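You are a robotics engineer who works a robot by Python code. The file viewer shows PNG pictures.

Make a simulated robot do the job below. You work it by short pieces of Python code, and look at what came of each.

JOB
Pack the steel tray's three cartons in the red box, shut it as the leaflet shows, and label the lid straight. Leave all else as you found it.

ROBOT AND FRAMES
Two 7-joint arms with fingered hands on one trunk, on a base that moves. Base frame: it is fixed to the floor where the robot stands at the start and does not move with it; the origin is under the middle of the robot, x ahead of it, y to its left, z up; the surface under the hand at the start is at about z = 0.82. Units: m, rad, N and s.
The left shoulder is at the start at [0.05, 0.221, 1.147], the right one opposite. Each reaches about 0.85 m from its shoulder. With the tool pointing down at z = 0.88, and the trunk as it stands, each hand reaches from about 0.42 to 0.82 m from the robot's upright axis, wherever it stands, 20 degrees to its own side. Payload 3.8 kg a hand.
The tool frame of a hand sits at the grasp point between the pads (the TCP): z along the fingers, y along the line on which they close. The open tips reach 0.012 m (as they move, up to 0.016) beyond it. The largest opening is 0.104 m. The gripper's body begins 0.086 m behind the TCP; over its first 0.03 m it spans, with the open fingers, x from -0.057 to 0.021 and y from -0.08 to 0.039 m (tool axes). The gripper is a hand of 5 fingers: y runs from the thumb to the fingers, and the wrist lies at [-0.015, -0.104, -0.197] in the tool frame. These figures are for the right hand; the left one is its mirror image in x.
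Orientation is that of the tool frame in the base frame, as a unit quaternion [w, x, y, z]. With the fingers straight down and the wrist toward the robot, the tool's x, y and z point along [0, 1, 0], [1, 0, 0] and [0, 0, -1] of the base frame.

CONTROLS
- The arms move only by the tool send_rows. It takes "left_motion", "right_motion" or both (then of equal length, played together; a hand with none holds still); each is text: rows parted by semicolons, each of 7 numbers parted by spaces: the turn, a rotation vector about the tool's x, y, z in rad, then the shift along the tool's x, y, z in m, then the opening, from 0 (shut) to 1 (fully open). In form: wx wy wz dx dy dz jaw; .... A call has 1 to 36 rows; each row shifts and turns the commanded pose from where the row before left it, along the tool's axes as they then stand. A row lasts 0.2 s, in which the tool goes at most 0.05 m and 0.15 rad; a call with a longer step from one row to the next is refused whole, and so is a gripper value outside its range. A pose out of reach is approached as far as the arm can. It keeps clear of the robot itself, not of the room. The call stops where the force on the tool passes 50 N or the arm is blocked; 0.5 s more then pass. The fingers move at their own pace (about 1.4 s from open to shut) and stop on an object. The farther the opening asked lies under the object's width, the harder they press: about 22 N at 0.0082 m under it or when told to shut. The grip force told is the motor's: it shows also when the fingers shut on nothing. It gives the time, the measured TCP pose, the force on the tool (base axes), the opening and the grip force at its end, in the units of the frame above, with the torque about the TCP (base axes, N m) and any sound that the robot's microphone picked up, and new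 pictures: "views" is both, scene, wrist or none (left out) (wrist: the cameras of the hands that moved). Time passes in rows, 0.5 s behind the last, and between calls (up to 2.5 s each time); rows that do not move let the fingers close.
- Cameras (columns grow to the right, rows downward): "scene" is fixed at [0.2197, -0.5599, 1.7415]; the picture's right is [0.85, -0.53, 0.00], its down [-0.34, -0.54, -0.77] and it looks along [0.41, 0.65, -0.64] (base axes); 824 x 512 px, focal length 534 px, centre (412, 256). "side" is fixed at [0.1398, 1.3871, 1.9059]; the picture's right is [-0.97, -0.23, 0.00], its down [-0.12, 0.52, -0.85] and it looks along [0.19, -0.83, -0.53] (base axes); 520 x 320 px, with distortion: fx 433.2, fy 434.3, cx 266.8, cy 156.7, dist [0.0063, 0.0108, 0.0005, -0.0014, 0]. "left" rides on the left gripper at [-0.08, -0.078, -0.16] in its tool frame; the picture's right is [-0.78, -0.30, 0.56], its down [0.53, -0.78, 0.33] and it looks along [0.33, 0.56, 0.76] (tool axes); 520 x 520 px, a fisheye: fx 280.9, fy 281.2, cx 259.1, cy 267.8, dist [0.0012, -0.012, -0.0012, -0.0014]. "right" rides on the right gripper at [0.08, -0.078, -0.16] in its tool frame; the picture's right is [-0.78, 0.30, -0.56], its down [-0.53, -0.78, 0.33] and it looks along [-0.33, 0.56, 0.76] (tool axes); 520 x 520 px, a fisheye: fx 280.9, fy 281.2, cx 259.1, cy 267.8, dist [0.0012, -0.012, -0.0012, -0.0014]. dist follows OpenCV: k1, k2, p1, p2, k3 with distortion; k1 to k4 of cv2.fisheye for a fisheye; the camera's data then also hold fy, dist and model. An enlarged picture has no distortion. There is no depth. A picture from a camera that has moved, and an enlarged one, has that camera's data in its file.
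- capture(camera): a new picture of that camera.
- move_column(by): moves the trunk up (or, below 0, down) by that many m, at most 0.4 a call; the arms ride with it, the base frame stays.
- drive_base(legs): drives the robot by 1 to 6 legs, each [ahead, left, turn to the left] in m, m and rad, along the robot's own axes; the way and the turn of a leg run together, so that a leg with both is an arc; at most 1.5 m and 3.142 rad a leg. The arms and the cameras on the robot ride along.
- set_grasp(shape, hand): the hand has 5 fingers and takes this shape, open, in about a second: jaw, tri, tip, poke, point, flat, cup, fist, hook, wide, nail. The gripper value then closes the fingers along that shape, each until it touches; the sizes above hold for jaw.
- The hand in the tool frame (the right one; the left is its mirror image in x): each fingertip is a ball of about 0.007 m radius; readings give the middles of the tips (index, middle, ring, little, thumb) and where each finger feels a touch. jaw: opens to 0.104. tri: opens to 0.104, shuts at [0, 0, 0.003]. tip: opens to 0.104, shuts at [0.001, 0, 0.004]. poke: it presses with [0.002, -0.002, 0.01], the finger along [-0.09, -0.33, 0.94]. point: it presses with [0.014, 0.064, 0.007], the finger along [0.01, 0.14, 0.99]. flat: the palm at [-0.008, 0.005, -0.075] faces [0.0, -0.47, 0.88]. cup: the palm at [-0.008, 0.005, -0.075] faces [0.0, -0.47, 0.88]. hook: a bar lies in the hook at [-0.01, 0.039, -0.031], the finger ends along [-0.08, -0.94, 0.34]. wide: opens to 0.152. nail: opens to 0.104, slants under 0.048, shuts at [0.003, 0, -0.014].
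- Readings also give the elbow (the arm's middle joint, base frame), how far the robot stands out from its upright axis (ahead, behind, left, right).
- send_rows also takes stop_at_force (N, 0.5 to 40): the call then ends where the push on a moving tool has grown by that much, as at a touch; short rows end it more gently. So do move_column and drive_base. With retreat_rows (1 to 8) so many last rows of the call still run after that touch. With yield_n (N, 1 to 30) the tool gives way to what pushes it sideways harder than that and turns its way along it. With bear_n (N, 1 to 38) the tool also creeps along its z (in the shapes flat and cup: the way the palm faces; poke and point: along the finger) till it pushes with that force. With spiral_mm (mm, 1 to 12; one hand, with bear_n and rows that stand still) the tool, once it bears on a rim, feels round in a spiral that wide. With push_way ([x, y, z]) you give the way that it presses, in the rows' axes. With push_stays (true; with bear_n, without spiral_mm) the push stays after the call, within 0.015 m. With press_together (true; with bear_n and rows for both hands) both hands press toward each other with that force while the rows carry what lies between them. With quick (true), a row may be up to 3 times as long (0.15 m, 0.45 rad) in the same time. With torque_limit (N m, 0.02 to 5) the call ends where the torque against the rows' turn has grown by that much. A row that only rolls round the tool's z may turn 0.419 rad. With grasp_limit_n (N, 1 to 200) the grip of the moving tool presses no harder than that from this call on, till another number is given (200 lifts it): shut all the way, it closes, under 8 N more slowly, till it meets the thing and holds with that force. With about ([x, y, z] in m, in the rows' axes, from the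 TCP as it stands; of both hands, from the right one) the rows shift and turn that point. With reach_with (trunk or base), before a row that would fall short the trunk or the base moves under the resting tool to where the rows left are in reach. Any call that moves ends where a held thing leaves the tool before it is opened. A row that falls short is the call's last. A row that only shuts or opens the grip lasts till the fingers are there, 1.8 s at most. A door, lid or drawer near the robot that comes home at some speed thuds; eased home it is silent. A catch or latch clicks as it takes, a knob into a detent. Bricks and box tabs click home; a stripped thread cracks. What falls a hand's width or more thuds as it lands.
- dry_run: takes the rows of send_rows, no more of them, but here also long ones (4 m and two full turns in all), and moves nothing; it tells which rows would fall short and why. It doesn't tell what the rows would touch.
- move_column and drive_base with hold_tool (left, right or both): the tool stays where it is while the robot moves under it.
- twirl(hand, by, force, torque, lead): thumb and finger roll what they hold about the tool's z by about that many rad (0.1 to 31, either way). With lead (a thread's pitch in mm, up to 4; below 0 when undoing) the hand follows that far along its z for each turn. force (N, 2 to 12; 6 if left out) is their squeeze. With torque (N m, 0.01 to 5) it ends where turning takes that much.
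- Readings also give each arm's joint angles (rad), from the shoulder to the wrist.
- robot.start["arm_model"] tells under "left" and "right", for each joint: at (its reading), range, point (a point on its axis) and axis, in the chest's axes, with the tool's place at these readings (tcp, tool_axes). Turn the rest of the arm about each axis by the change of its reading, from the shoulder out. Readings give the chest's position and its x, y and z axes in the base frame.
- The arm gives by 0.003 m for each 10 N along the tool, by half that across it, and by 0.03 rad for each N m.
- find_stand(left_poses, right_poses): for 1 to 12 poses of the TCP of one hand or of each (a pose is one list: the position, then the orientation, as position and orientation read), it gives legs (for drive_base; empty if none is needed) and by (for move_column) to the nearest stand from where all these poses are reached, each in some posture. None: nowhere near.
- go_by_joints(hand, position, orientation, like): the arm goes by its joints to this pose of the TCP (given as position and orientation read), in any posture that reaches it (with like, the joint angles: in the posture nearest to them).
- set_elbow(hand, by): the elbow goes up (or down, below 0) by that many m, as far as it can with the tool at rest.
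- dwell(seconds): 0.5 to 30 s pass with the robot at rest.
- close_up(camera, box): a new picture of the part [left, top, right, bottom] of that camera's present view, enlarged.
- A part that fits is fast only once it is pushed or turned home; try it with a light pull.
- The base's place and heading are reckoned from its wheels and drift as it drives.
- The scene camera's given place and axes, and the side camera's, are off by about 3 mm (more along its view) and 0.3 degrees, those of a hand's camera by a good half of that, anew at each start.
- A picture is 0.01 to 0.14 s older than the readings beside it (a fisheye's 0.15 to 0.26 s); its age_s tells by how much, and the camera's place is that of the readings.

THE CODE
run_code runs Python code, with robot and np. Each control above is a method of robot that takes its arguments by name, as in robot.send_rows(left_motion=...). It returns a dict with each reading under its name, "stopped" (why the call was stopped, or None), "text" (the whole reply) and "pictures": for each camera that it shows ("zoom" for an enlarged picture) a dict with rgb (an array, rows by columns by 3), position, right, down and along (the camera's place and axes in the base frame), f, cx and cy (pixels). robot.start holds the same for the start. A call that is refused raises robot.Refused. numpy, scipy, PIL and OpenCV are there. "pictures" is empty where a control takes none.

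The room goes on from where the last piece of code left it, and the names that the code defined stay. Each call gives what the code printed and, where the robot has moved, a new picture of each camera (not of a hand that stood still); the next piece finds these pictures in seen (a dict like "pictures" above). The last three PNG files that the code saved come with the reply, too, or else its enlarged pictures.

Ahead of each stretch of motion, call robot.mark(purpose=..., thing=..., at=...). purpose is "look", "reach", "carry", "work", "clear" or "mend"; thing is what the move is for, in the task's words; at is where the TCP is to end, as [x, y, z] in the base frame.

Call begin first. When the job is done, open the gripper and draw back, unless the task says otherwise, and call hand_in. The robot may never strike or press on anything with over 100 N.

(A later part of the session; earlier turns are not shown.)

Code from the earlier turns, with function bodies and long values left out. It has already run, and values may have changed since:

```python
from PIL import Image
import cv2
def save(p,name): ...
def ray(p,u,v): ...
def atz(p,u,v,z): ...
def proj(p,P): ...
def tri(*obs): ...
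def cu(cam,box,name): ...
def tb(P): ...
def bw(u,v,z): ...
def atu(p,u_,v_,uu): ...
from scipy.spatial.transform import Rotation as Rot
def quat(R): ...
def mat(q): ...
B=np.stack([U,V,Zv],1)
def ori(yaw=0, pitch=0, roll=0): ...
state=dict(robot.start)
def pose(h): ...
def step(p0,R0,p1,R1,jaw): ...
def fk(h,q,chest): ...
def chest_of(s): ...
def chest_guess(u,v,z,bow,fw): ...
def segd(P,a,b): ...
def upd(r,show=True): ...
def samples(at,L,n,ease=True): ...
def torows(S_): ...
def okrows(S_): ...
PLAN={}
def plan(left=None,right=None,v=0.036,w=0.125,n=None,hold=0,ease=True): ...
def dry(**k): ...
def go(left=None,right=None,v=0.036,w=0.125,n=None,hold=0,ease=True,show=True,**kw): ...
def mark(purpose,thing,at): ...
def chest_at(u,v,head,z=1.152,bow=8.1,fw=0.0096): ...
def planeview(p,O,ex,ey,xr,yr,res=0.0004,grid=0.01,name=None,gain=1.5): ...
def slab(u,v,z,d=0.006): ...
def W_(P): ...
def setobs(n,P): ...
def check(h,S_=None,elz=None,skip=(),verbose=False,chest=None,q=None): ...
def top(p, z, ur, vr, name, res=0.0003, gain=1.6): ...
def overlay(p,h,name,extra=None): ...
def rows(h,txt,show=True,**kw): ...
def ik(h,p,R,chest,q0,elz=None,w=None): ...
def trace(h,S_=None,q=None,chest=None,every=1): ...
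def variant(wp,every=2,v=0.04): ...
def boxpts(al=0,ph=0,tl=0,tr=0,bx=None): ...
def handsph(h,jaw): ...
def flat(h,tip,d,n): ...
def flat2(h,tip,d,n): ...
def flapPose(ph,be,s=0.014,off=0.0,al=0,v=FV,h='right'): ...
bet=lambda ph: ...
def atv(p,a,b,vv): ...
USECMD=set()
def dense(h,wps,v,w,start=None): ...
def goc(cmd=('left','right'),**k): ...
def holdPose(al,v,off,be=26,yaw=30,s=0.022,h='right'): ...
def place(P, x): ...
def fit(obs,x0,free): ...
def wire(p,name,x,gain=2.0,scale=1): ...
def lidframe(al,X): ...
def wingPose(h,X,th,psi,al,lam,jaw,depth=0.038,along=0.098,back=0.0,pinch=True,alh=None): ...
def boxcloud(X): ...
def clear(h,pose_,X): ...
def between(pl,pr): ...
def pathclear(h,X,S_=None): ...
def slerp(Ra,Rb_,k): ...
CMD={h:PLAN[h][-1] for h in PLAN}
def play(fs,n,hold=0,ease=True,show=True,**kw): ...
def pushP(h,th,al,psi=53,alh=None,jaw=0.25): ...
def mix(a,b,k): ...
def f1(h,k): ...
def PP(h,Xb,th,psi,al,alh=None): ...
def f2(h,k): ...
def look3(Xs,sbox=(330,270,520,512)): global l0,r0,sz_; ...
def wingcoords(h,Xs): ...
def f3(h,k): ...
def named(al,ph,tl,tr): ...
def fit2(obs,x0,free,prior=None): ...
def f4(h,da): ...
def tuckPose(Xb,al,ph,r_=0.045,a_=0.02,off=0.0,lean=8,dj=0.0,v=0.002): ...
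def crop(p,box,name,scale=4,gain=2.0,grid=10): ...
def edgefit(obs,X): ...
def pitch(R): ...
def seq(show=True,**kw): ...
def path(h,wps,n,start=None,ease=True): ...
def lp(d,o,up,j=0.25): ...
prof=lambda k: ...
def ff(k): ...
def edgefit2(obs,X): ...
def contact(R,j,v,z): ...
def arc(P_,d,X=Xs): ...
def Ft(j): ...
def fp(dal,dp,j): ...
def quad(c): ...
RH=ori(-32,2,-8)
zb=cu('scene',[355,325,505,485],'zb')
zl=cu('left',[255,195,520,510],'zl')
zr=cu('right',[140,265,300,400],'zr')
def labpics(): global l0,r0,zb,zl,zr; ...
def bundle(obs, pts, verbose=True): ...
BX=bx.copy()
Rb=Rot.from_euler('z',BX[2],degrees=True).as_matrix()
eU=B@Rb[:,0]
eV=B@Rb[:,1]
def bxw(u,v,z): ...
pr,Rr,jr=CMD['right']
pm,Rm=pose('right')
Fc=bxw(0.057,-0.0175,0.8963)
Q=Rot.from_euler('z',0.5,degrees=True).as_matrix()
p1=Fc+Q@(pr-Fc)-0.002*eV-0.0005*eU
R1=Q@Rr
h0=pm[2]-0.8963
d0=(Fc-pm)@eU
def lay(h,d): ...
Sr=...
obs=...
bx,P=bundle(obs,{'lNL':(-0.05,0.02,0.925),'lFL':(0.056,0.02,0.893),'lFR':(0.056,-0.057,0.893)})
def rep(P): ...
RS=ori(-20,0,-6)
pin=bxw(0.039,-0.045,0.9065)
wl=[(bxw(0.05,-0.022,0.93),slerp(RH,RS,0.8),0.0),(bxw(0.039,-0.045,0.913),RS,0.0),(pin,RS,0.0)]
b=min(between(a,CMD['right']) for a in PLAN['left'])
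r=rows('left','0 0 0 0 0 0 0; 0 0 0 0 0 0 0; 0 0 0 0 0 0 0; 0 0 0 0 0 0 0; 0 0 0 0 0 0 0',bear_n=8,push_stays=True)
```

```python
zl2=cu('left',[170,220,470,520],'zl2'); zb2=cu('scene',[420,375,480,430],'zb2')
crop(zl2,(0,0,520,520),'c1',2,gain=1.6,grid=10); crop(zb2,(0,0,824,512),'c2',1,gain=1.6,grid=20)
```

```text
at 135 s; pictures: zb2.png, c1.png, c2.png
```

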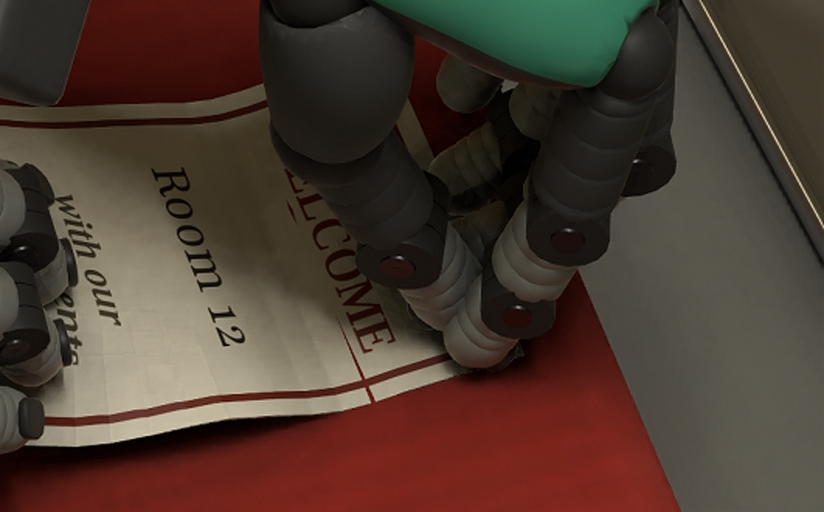

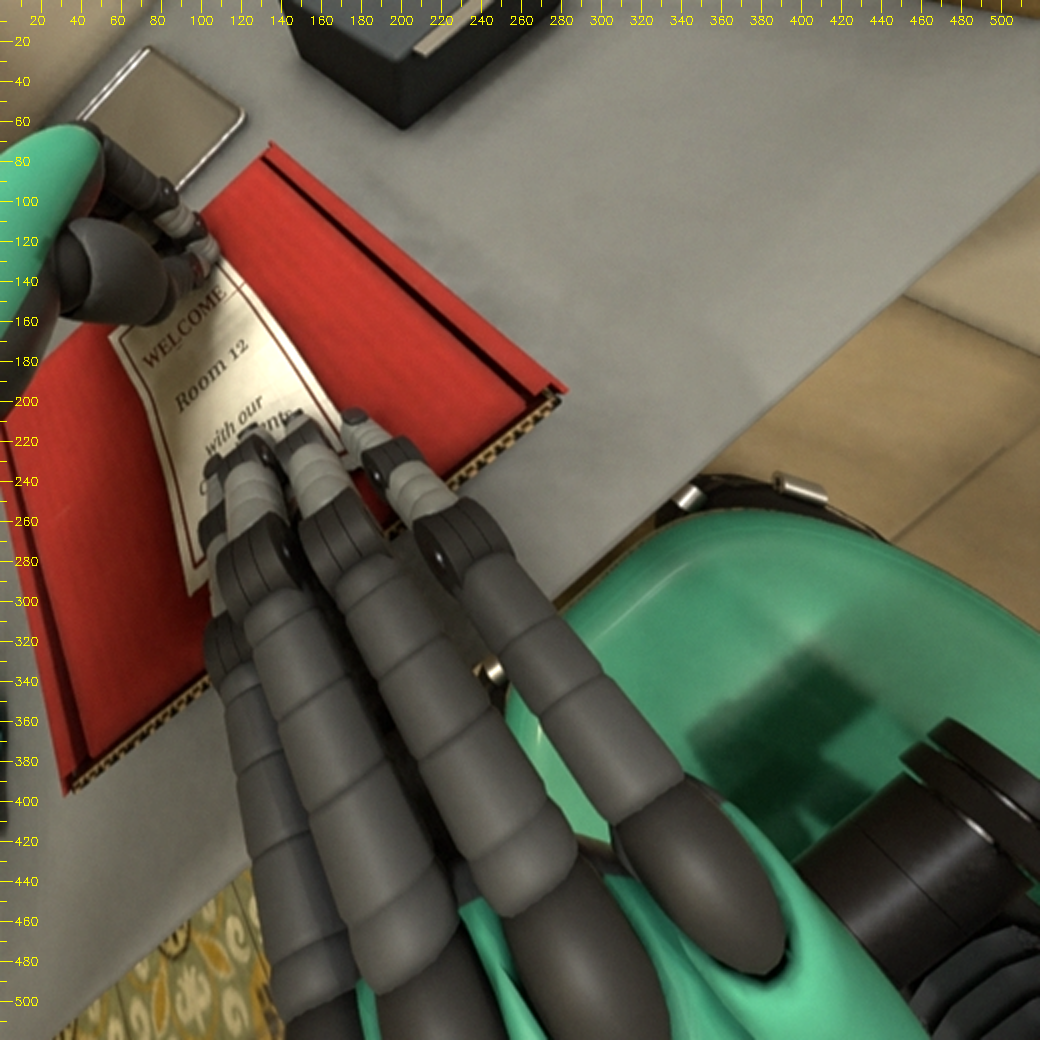

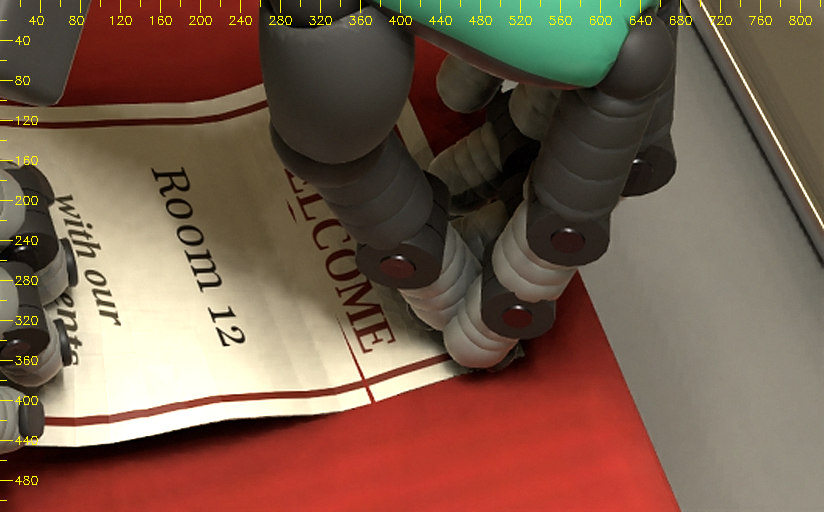

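```python
obs=[('s',zb,'FLt',209.3,75.3),('s',zb,'BRt',597.3,360.3),('s',zb,'FRt',312.8,436.3),('s',zb,'FRb',314.8,507.3),('s',zb,'lNL',286,171.5),('s',zb2,'lFR',524,356),
 ('l',zl2,'BRt',135.3,70),('l',zl2,'FLt',31.5,398.5),('l',zl2,'FRt',284,194.5),('l',zl2,'lFL',53.5,168),('l',zl2,'lNL',93.5,298),('r',zr,'lNL',306.8,90.3),('s',zb2,'lA',374,403),('l',zl2,'lA',123,141),('s',zb2,'lB',240,92),('s',zb2,'lC',428,145)]
bx,P=bundle(obs,{'lNL':(-0.05,0.02,0.925),'lFL':(0.056,0.02,0.893,0.0005),'lFR':(0.056,-0.057,0.893,0.0005),'lA':(0.03,-0.057,0.893,0.0005),'lB':(0.03,0.02,0.893,0.0005),'lC':(0.056,0.0,0.893,0.0005)}); rep(P)
```

```text
box [-0.0075  0.0014 -3.1862  0.0753  0.1177  0.8928]
{'l': (array([-0.0002,  0.0001,  0.0014]), array([-0.14, -0.13,  0.24])), 'r': (array([ 0.0002, -0.    , -0.0008]), array([0.03, 0.06, 0.01])), 's': (array([-0.    , -0.0002, -0.0008]), array([-0.1 ,  0.15, -0.24]))}
res mm [('sFLt', 0.2), ('sBRt', 0.2), ('sFRt', 0.1), ('sFRb', 0.4), ('slNL', 0.4), ('slFR', 0.0), ('lBRt', 0.1), ('lFLt', 0.1), ('lFRt', 0.1), ('llFL', 0.0), ('llNL', 0.4), ('rlNL', 0.1), ('slA', 0.4), ('llA', 0.4), ('slB', 0.0), ('slC', 0.0)]
lNL [-0.0537  0.0155  0.9254]
lFL [0.0559 0.0222 0.893 ]
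lFR [ 0.0568 -0.0556  0.893 ]
lA [ 0.0248 -0.0575  0.8929]
lB [0.022  0.0193 0.893 ]
lC [ 0.0549 -0.0036  0.893 ]
far centre [ 0.0563 -0.0167  0.893 ] far yaw 0.65 side yaw 3.53 0.0778 0.1145
at 135 s; pictures: none, as the robot has not moved
```

```python
def rect(p,corners,name,scale=5,gain=1.5,W=(0.0755,0.1173)):
    # homography of the rim plane from the box's top corners (world points by atz), shown in box frame
    pts={k:tb(atz(q,a,b,0.893))[:2] for k,(q,a,b) in corners.items()}
    D=dict(FLt=(-W[0],W[1]),FRt=(-W[0],-W[1]),BLt=(W[0],W[1]),BRt=(W[0],-W[1]))
    A=np.array([D[k] for k in pts]); Bq=np.array([pts[k] for k in pts])
    M=np.linalg.lstsq(np.c_[A,np.ones(len(A))],Bq,rcond=None)[0]
    us=np.arange(0.085,-0.085,-0.001/scale); vs=np.arange(0.06,-0.125,-0.001/scale); UU,VV=np.meshgrid(us,vs,indexing='ij')
    Q=np.c_[UU.ravel(),VV.ravel(),np.ones(UU.size)]@M; uv=proj(p,W_(np.c_[Q,np.full(len(Q),0.893)])).reshape(*UU.shape,2).astype(np.float32)
    im=cv2.remap(np.clip(np.asarray(p['rgb']).astype(float)*gain,0,255).astype(np.uint8),uv[...,0],uv[...,1],cv2.INTER_CUBIC)
    px=lambda u,v:(int(round((0.06-v)*1000*scale)),int(round((0.085-u)*1000*scale)))
    cv2.rectangle(im,px(0.0565,-0.0195+0.038),px(-0.0565,-0.0195-0.038),(0,255,255),1)
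    Image.fromarray(im).save(name+'.png'); return M
SC={'FLt':(zb,209.3,75.3),'BLt':(zb,452.3,21.8),'BRt':(zb,597.3,360.3),'FRt':(zb,312.8,436.3)}
zb3=cu('scene',[385,365,485,465],'zb3')
M=rect(zb3,SC,'c1'); print(M)
rect(zl2,{'BRt':(zl2,135.3,70),'FLt':(zl2,31.5,398.5),'FRt':(zl2,284,194.5)},'c2')
Mi=lambda p,a,b:np.linalg.solve(M[:2].T,tb(atz(p,a,b,0.893))[:2]-M[2])
for nm,a,b in (('edge',(374,403),(455,376)),('hinge',(374,403),(289,207)),('far',(524,356),(428,145)),('left',(215,101),(262,86))):
    A_,B_=Mi(zb2,*a),Mi(zb2,*b); d=B_-A_; print(nm,A_.round(4),B_.round(4),np.degrees(np.arctan2(d[1],d[0])).round(2))
```

```text
[[ 1.     -0.0513]
 [ 0.0517  1.0059]
 [-0.0074  0.0058]]
edge [ 0.0252 -0.057 ] [ 0.0424 -0.0556] 4.57
hinge [ 0.0252 -0.057 ] [ 0.0232 -0.0097] 92.41
far [ 0.057  -0.0551] [ 0.0551 -0.0032] 92.01
left [0.0166 0.0189] [0.027  0.0198] 4.95
at 135 s; pictures: zb3.png, c1.png, c2.png
```

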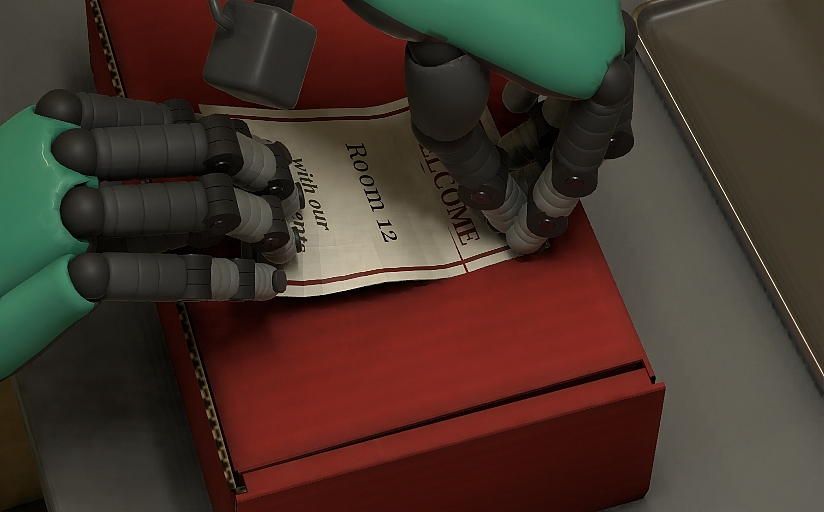

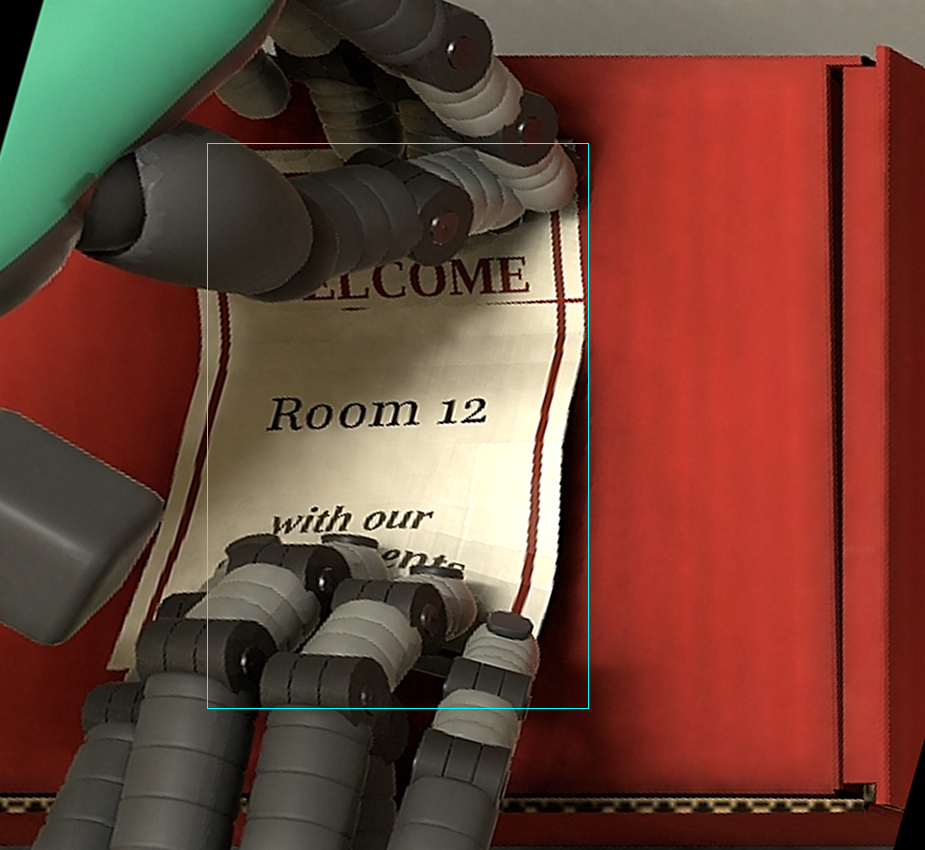

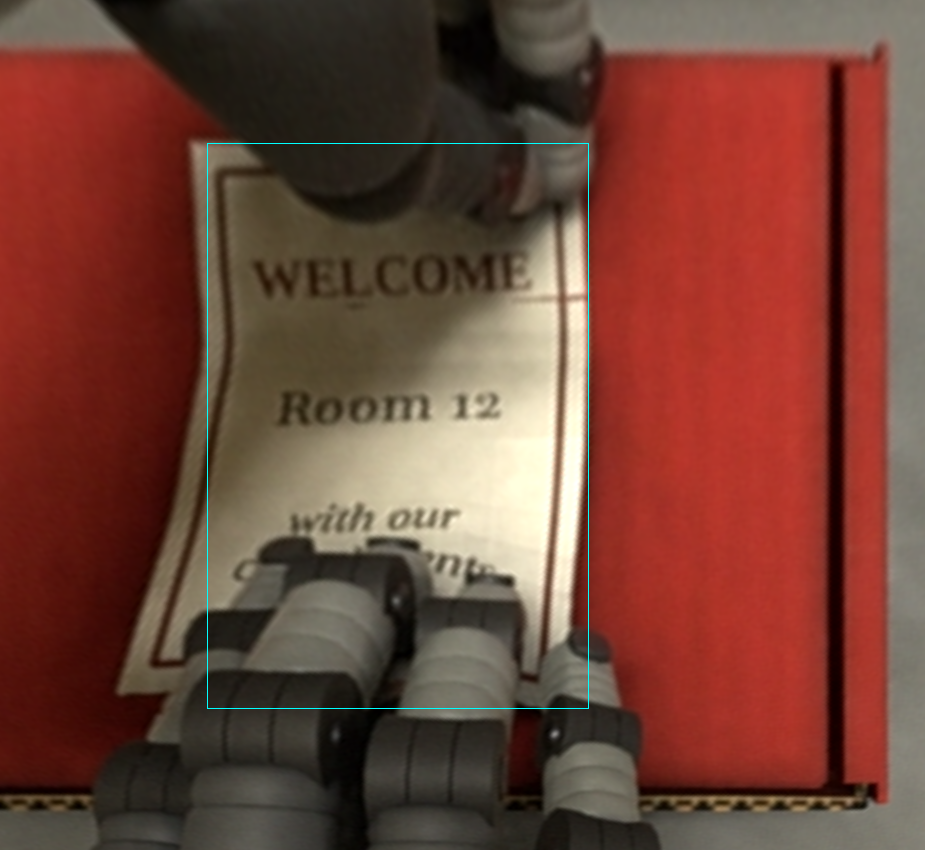

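```python
pr,Rr,jr=CMD['right']; piv=bxw(0.047,-0.037,0.893)
def sw(a):
    Q=Rot.from_euler('z',a,degrees=True).as_matrix(); return (piv+Q@(pr-piv),Q@Rr,0.0)
Sr=[sw(-0.9),sw(-2.1),sw(-3.0)]
mark('work','the label',Sr[-1][0])
r=seq(right=Sr)
print('left F',B.T@np.array(r['left_force']))
zb=cu('scene',[365,335,495,485],'zb'); zb3=cu('scene',[385,365,485,465],'zb3'); zl2=cu('left',[170,220,470,520],'zl2')
M=rect(zb3,SC,'c1'); rect(zl2,{'BRt':(zl2,135.3,70),'FLt':(zl2,31.5,398.5),'FRt':(zl2,284,194.5)},'c2')
```

```text
t 135.9 stopped: None
  left box [ 0.0323 -0.0478  0.9071] F [0.6, 1.7, 7.0] gap 0.0 grip 14.7 elbow [-0.242  0.29   1.079] q [1.435, 0.483, -1.351, 1.566, 0.942, -1.114, 0.82]
  right box [-0.0491 -0.0113  0.9188] F [-2.1, -0.7, 0.6] gap 0.0 grip 14.9 elbow [-0.286 -0.325  0.974] q [1.075, 0.318, -1.775, 1.778, -0.997, -1.737, 1.719]
  right_touch [[0.0059, 0.0009, 0.0034], [-0.0111, -0.0004, 0.0033], None, None, [-0.0012, 0.0, 0.003]]
right err [ 0.0011 -0.0022 -0.0023] F box [-1.9 -1.2  0.6]
left F [0.196  1.7921 7.    ]
at 136 s; pictures: scene, right, side, zl2.png, c1.png, c2.png
```

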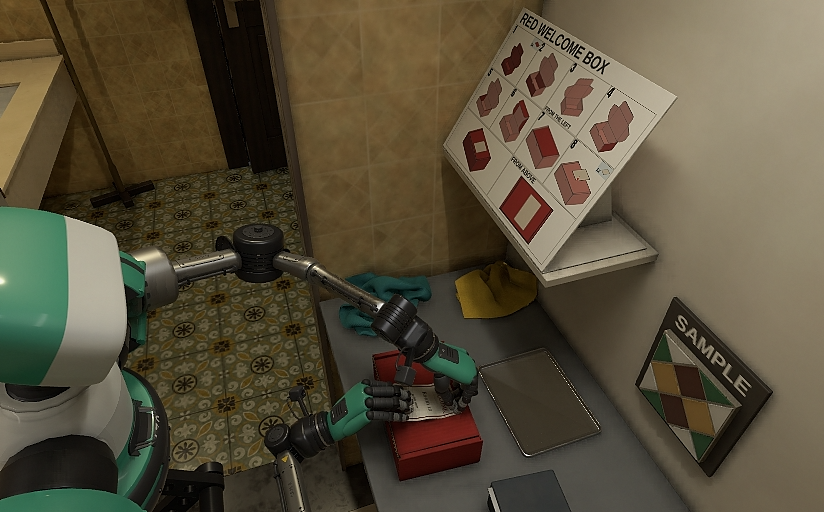

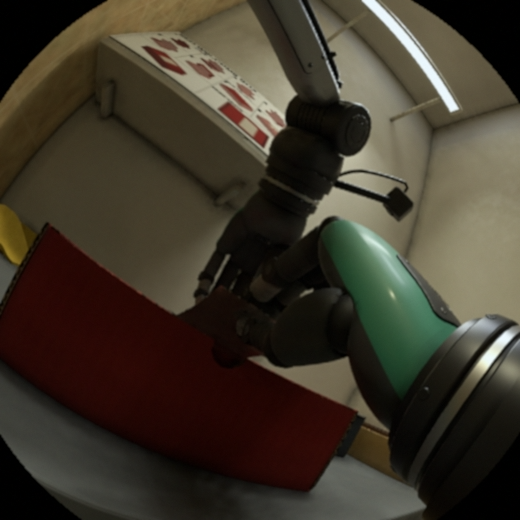

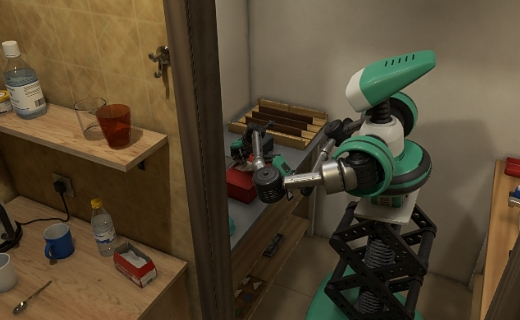

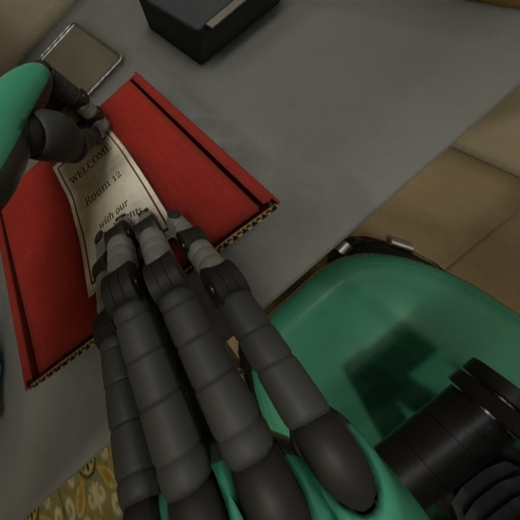

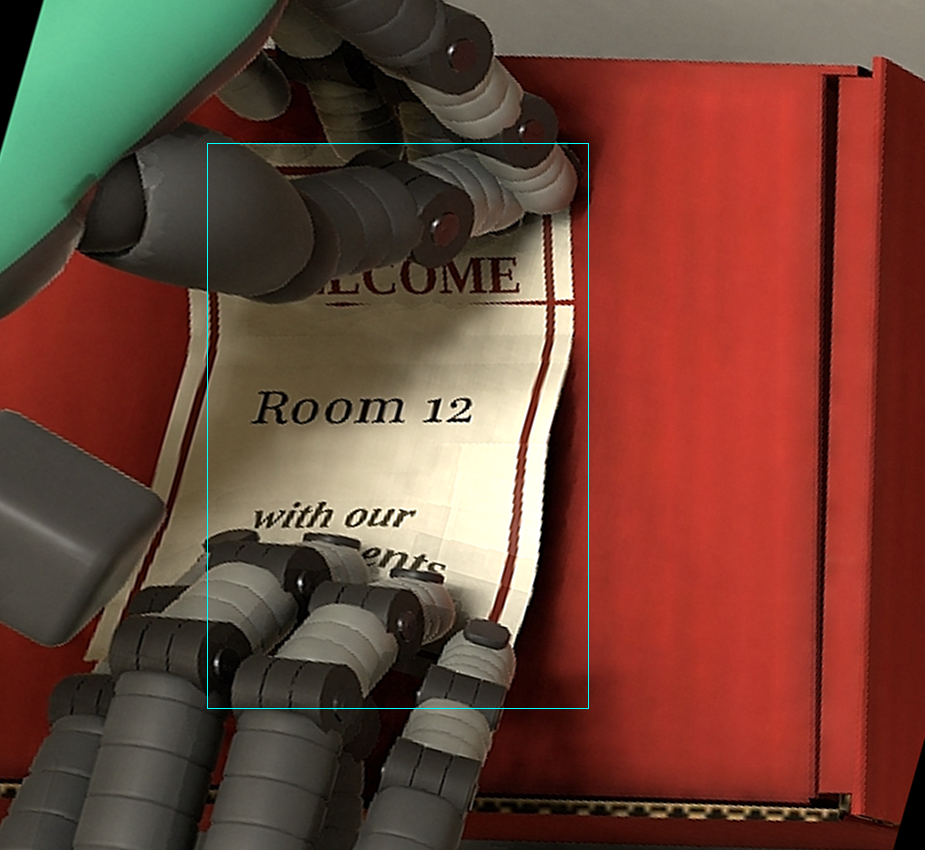

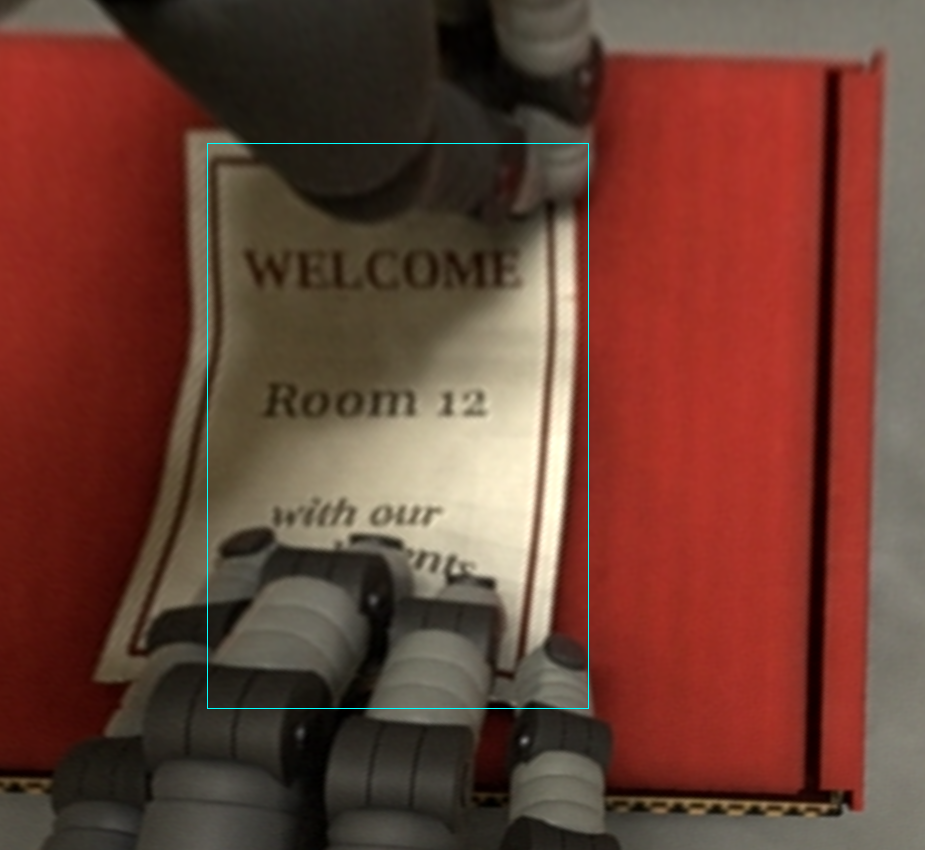

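```python
zb2=cu('scene',[420,375,480,430],'zb2')
crop(zb,(200,10,620,512),'c1',2,gain=1.5,grid=10); crop(zb2,(180,40,580,440),'c2',2,gain=1.8,grid=10); crop(zl2,(0,40,310,420),'c3',3,gain=1.8,grid=10)
```

```text
at 136 s; pictures: c1.png, c2.png, c3.png
```

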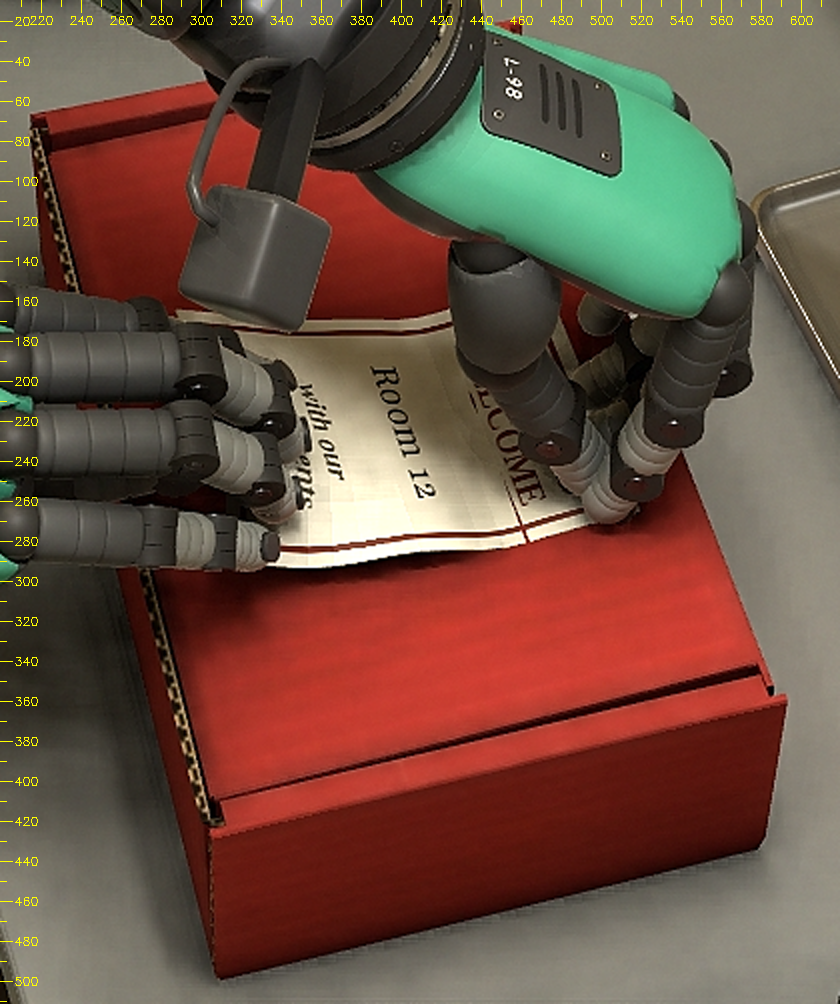

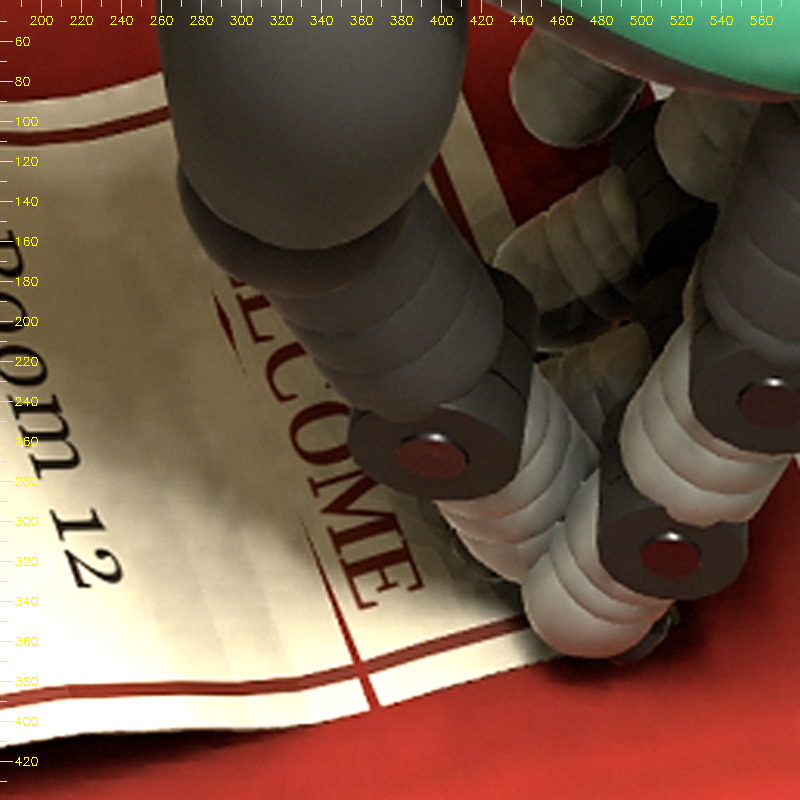

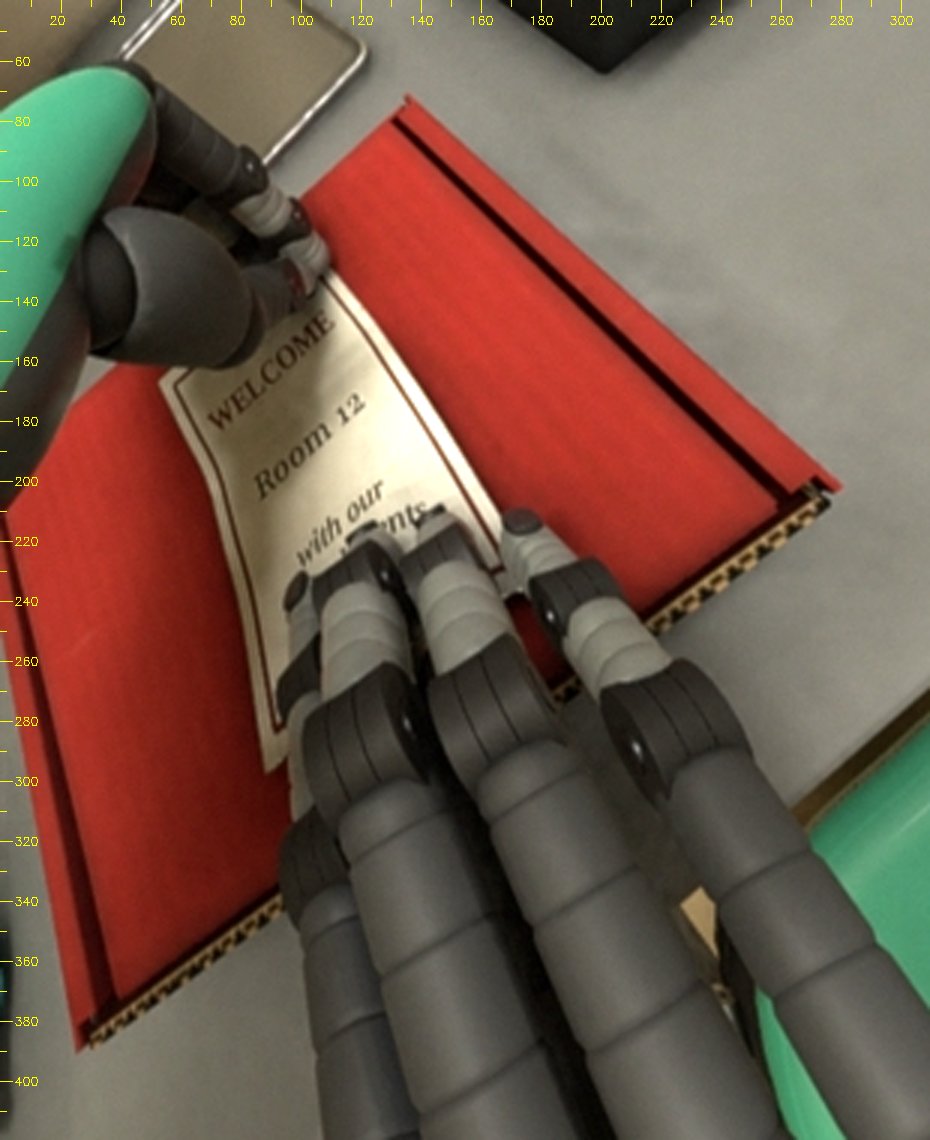

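```python
SC={'FLt':(zb,214.8,67.8),'BLt':(zb,460,19.5),'BRt':(zb,593.5,360.3),'FRt':(zb,305,428.5)}
M=rect(zb3,SC,'c1'); print(M, np.degrees(np.arctan2(M[0,1],M[0,0])))
for nm,a,b in (('edge',(367,394),(447,370)),('hinge',(367,394),(286,186)),('far',(519,347),(411,87)),('far2',(436,149),(411,87)),('left',(215,88),(260,75))):
    A_,B_=Mi(zb2,*a),Mi(zb2,*b); d=B_-A_; print(nm,A_.round(4),B_.round(4),np.degrees(np.arctan2(d[1],d[0])).round(2))
obs=[('s',*SC[k][:1],k,*SC[k][1:]) for k in SC]+[('s',zb,'FRb',308.5,499.5),('s',zb2,'lFR',519,347),('l',zl2,'BRt',135.3,71),('l',zl2,'FLt',25.5,391),('l',zl2,'FRt',280.8,202.5),('l',zl2,'lFL',52.3,167),('l',zl2,'lNL',88,297.5),('s',zb,'lNL',287,164.5)]
bx,P=bundle(obs,{'lNL':(-0.05,0.02,0.925,0.001),'lFL':(0.056,0.02,0.893,0.0005),'lFR':(0.056,-0.057,0.893,0.0005)}); rep(P)
```

```text
[[ 1.0035 -0.0803]
 [ 0.0814  1.0033]
 [-0.006   0.0084]] -4.574928739231991
edge [ 0.0249 -0.0567] [ 0.0416 -0.0554] 4.4
hinge [ 0.0249 -0.0567] [ 0.0231 -0.0068] 92.1
far [ 0.0568 -0.054 ] [0.0547 0.0101] 91.9
far2 [ 0.055  -0.0057] [0.0547 0.0101] 91.37
left [0.0156 0.0198] [0.0255 0.0206] 4.85
box [-0.0057  0.004  -4.8641  0.0757  0.1175  0.8924]
{'l': (array([-0.0001,  0.0001,  0.0013]), array([-0.08, -0.06,  0.21])), 's': (array([ 0.0002, -0.0004, -0.001 ]), array([-0.1 ,  0.15, -0.24]))}
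res mm [('sFLt', 0.2), ('sBLt', 0.1), ('sBRt', 0.2), ('sFRt', 0.2), ('sFRb', 0.5), ('slFR', 0.0), ('lBRt', 0.1), ('lFLt', 0.1), ('lFRt', 0.2), ('llFL', 0.0), ('llNL', 0.3), ('slNL', 0.3)]
lNL [-0.054   0.0154  0.9249]
lFL [0.055  0.0218 0.893 ]
lFR [ 0.0568 -0.0545  0.893 ]
far centre [ 0.0559 -0.0164  0.893 ] far yaw 1.32 side yaw 3.35 0.0764 0.1138
at 136 s; pictures: c1.png
```

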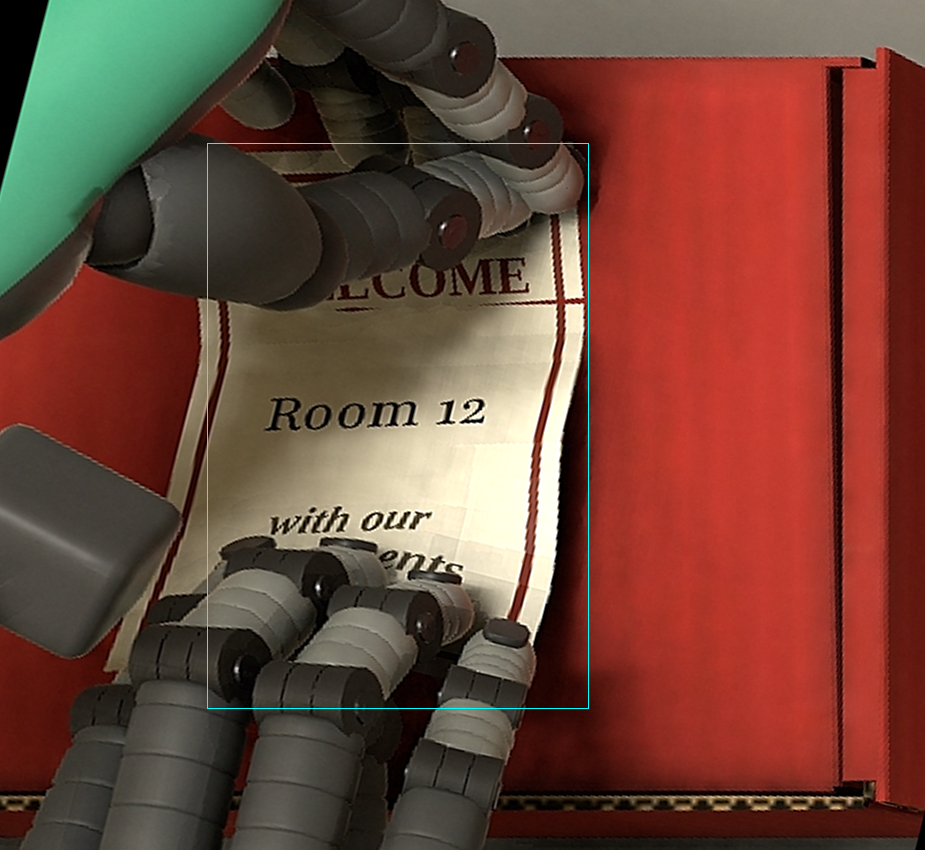

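```python
BX=bx.copy(); Rb=Rot.from_euler('z',BX[2],degrees=True).as_matrix(); eU=B@Rb[:,0]; eV=B@Rb[:,1]
pl,Rl,_=CMD['left']; CMD['left']=(pl-[0,0,0.0025],Rl,0.0)
tgt=bxw(0.038,-0.012,0.917)
Sl=[(pl+[0,0,0.004],Rl,0.0),(pl+[0,0,0.011]+0.005*eV,Rl,0.0),((pl+tgt)/2+[0,0,0.007]+0.004*eV,Rl,0.0),(tgt,Rl,0.0)]
mark('reach','the label',tgt)
r=seq(left=Sl)
print('right F',B.T@np.array(r['right_force']))
zb=cu('scene',[365,335,495,485],'zb'); zb3=cu('scene',[385,365,485,465],'zb3'); zr=cu('right',[120,245,310,435],'zr')
M=rect(zb3,SC,'c1'); crop(zr,(0,0,520,400),'c2',2,gain=2.5,grid=10); crop(zb,(200,10,620,512),'c3',2,gain=1.5,grid=10)
```

```text
t 137.2 stopped: None
  left box [ 0.0311 -0.0113  0.9162] F [-0.5, 0.0, 0.0] gap 0.0 grip 14.9 elbow [-0.255  0.316  1.083] q [1.429, 0.581, -1.316, 1.62, 0.995, -1.119, 0.759]
  right box [-0.0485 -0.0105  0.9188] F [-0.5, -0.6, 0.2] gap 0.0 grip 15.3 elbow [-0.286 -0.325  0.974] q [1.075, 0.318, -1.775, 1.777, -0.997, -1.733, 1.721]
  right_touch [[0.0062, -0.0008, 0.0028], [-0.011, 0.0004, 0.0032], None, None, [-0.001, 0.0001, 0.003]]
left err [-0.0001 -0.0001 -0.0008] F box [-0.5 -0.1  0. ]
right F [-0.3498 -0.6983  0.2   ]
at 137 s; pictures: scene, left, side, c1.png, c2.png, c3.png
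```

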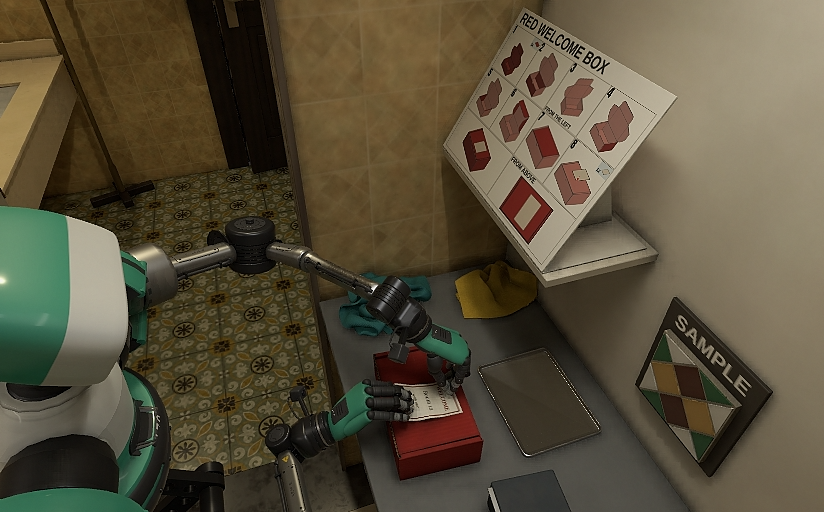

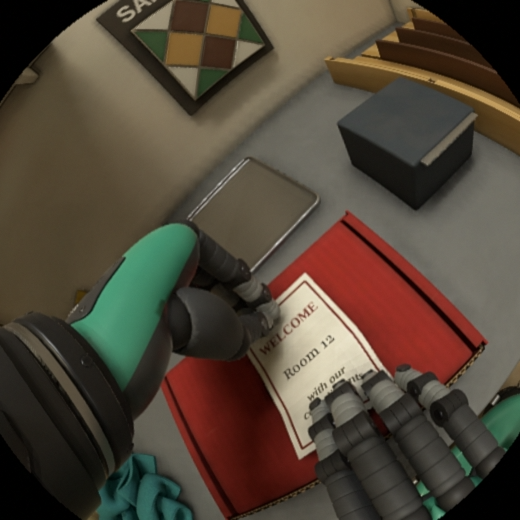

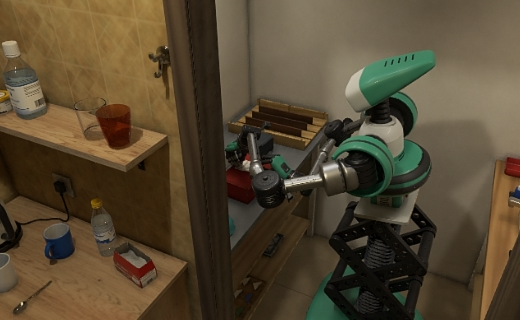

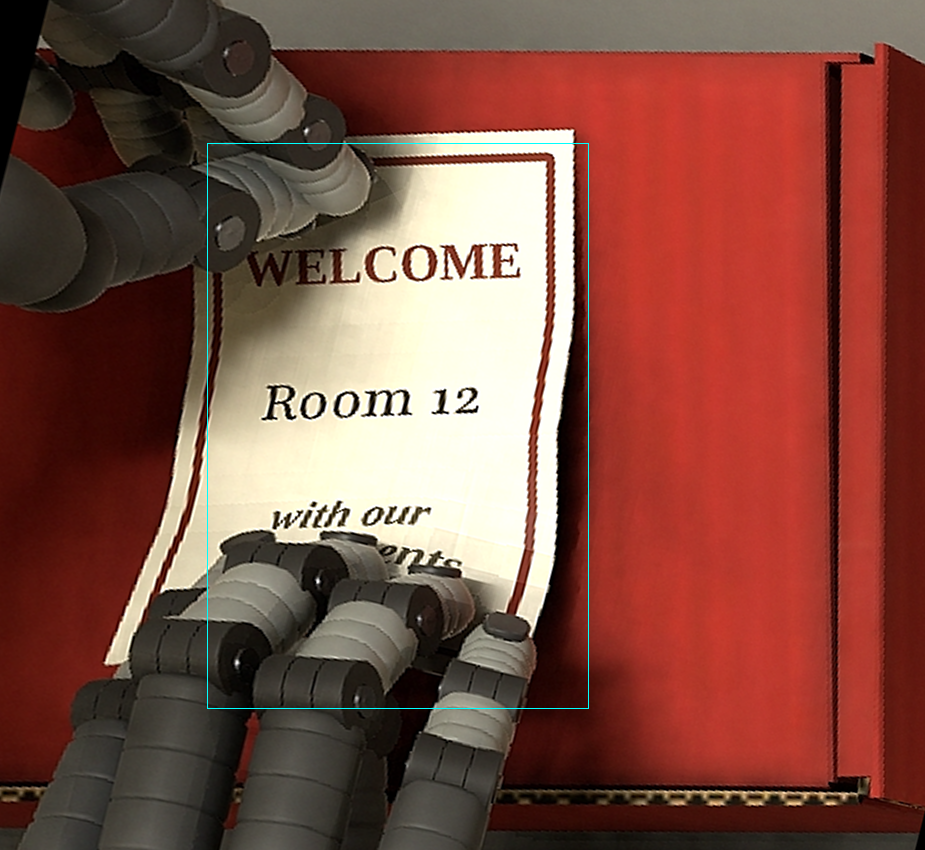

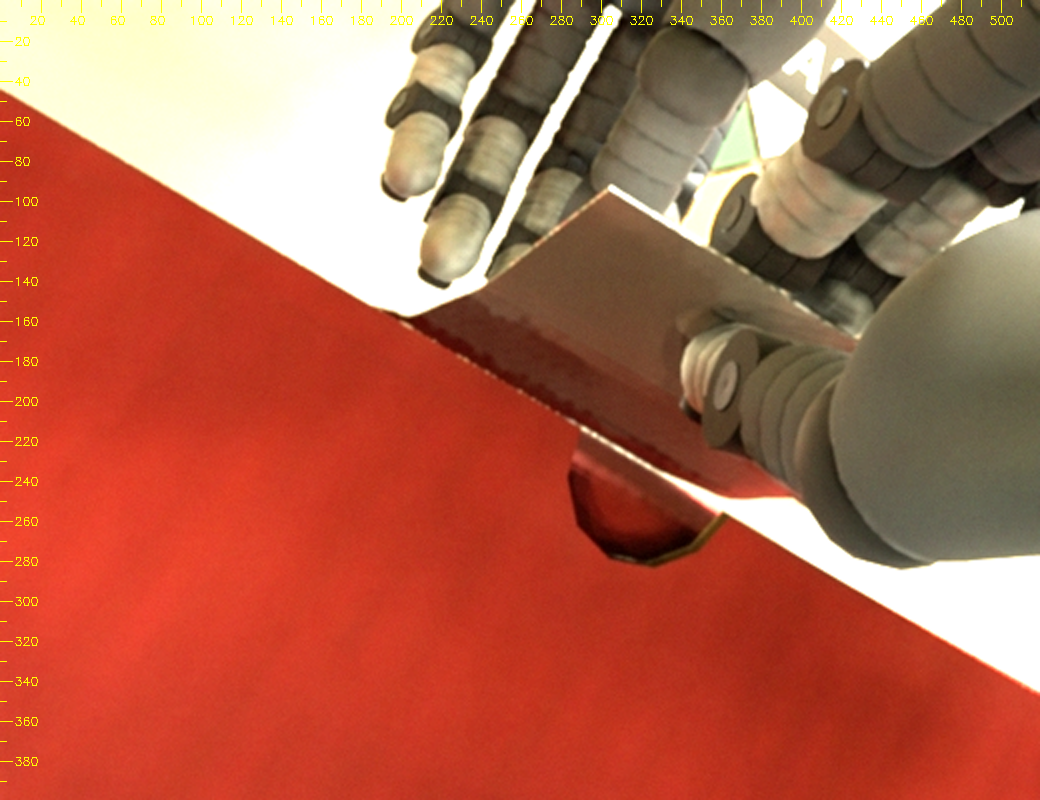

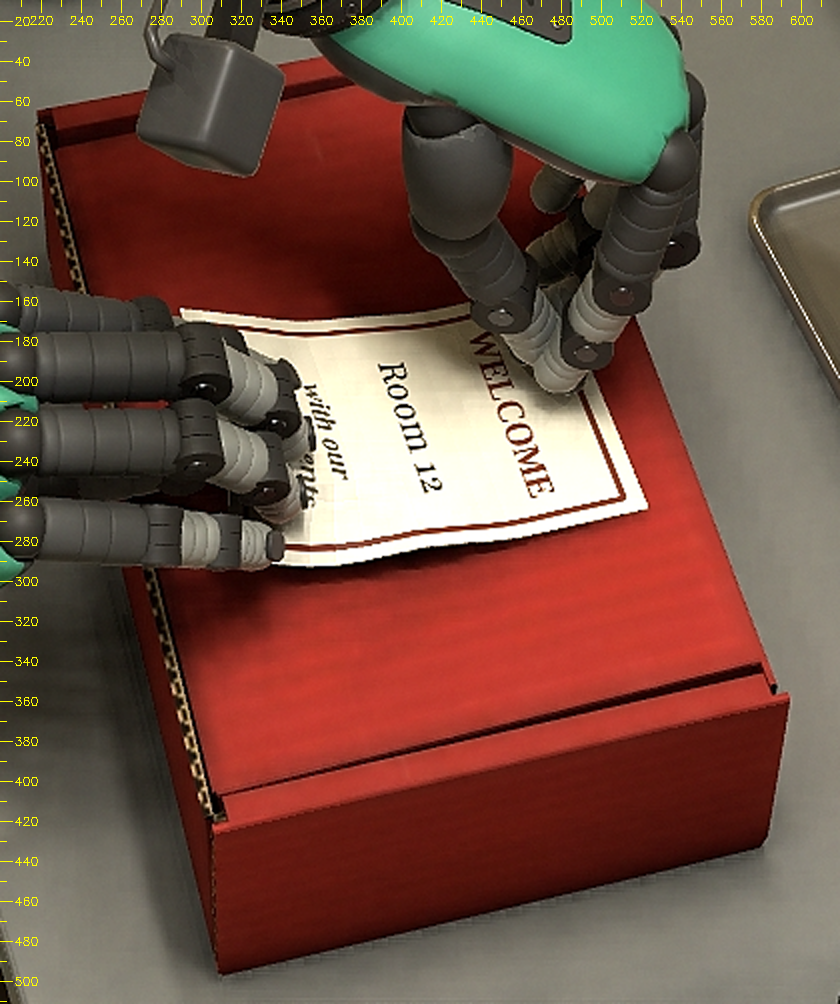

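```python
zl2=cu('left',[150,190,500,520],'zl2'); zb2=cu('scene',[420,375,480,430],'zb2')
crop(zl2,(0,0,520,520),'c1',2,gain=1.6,grid=10); crop(zb2,(180,40,620,440),'c2',2,gain=1.5,grid=10)
```

```text
at 137 s; pictures: zb2.png, c1.png, c2.png
```

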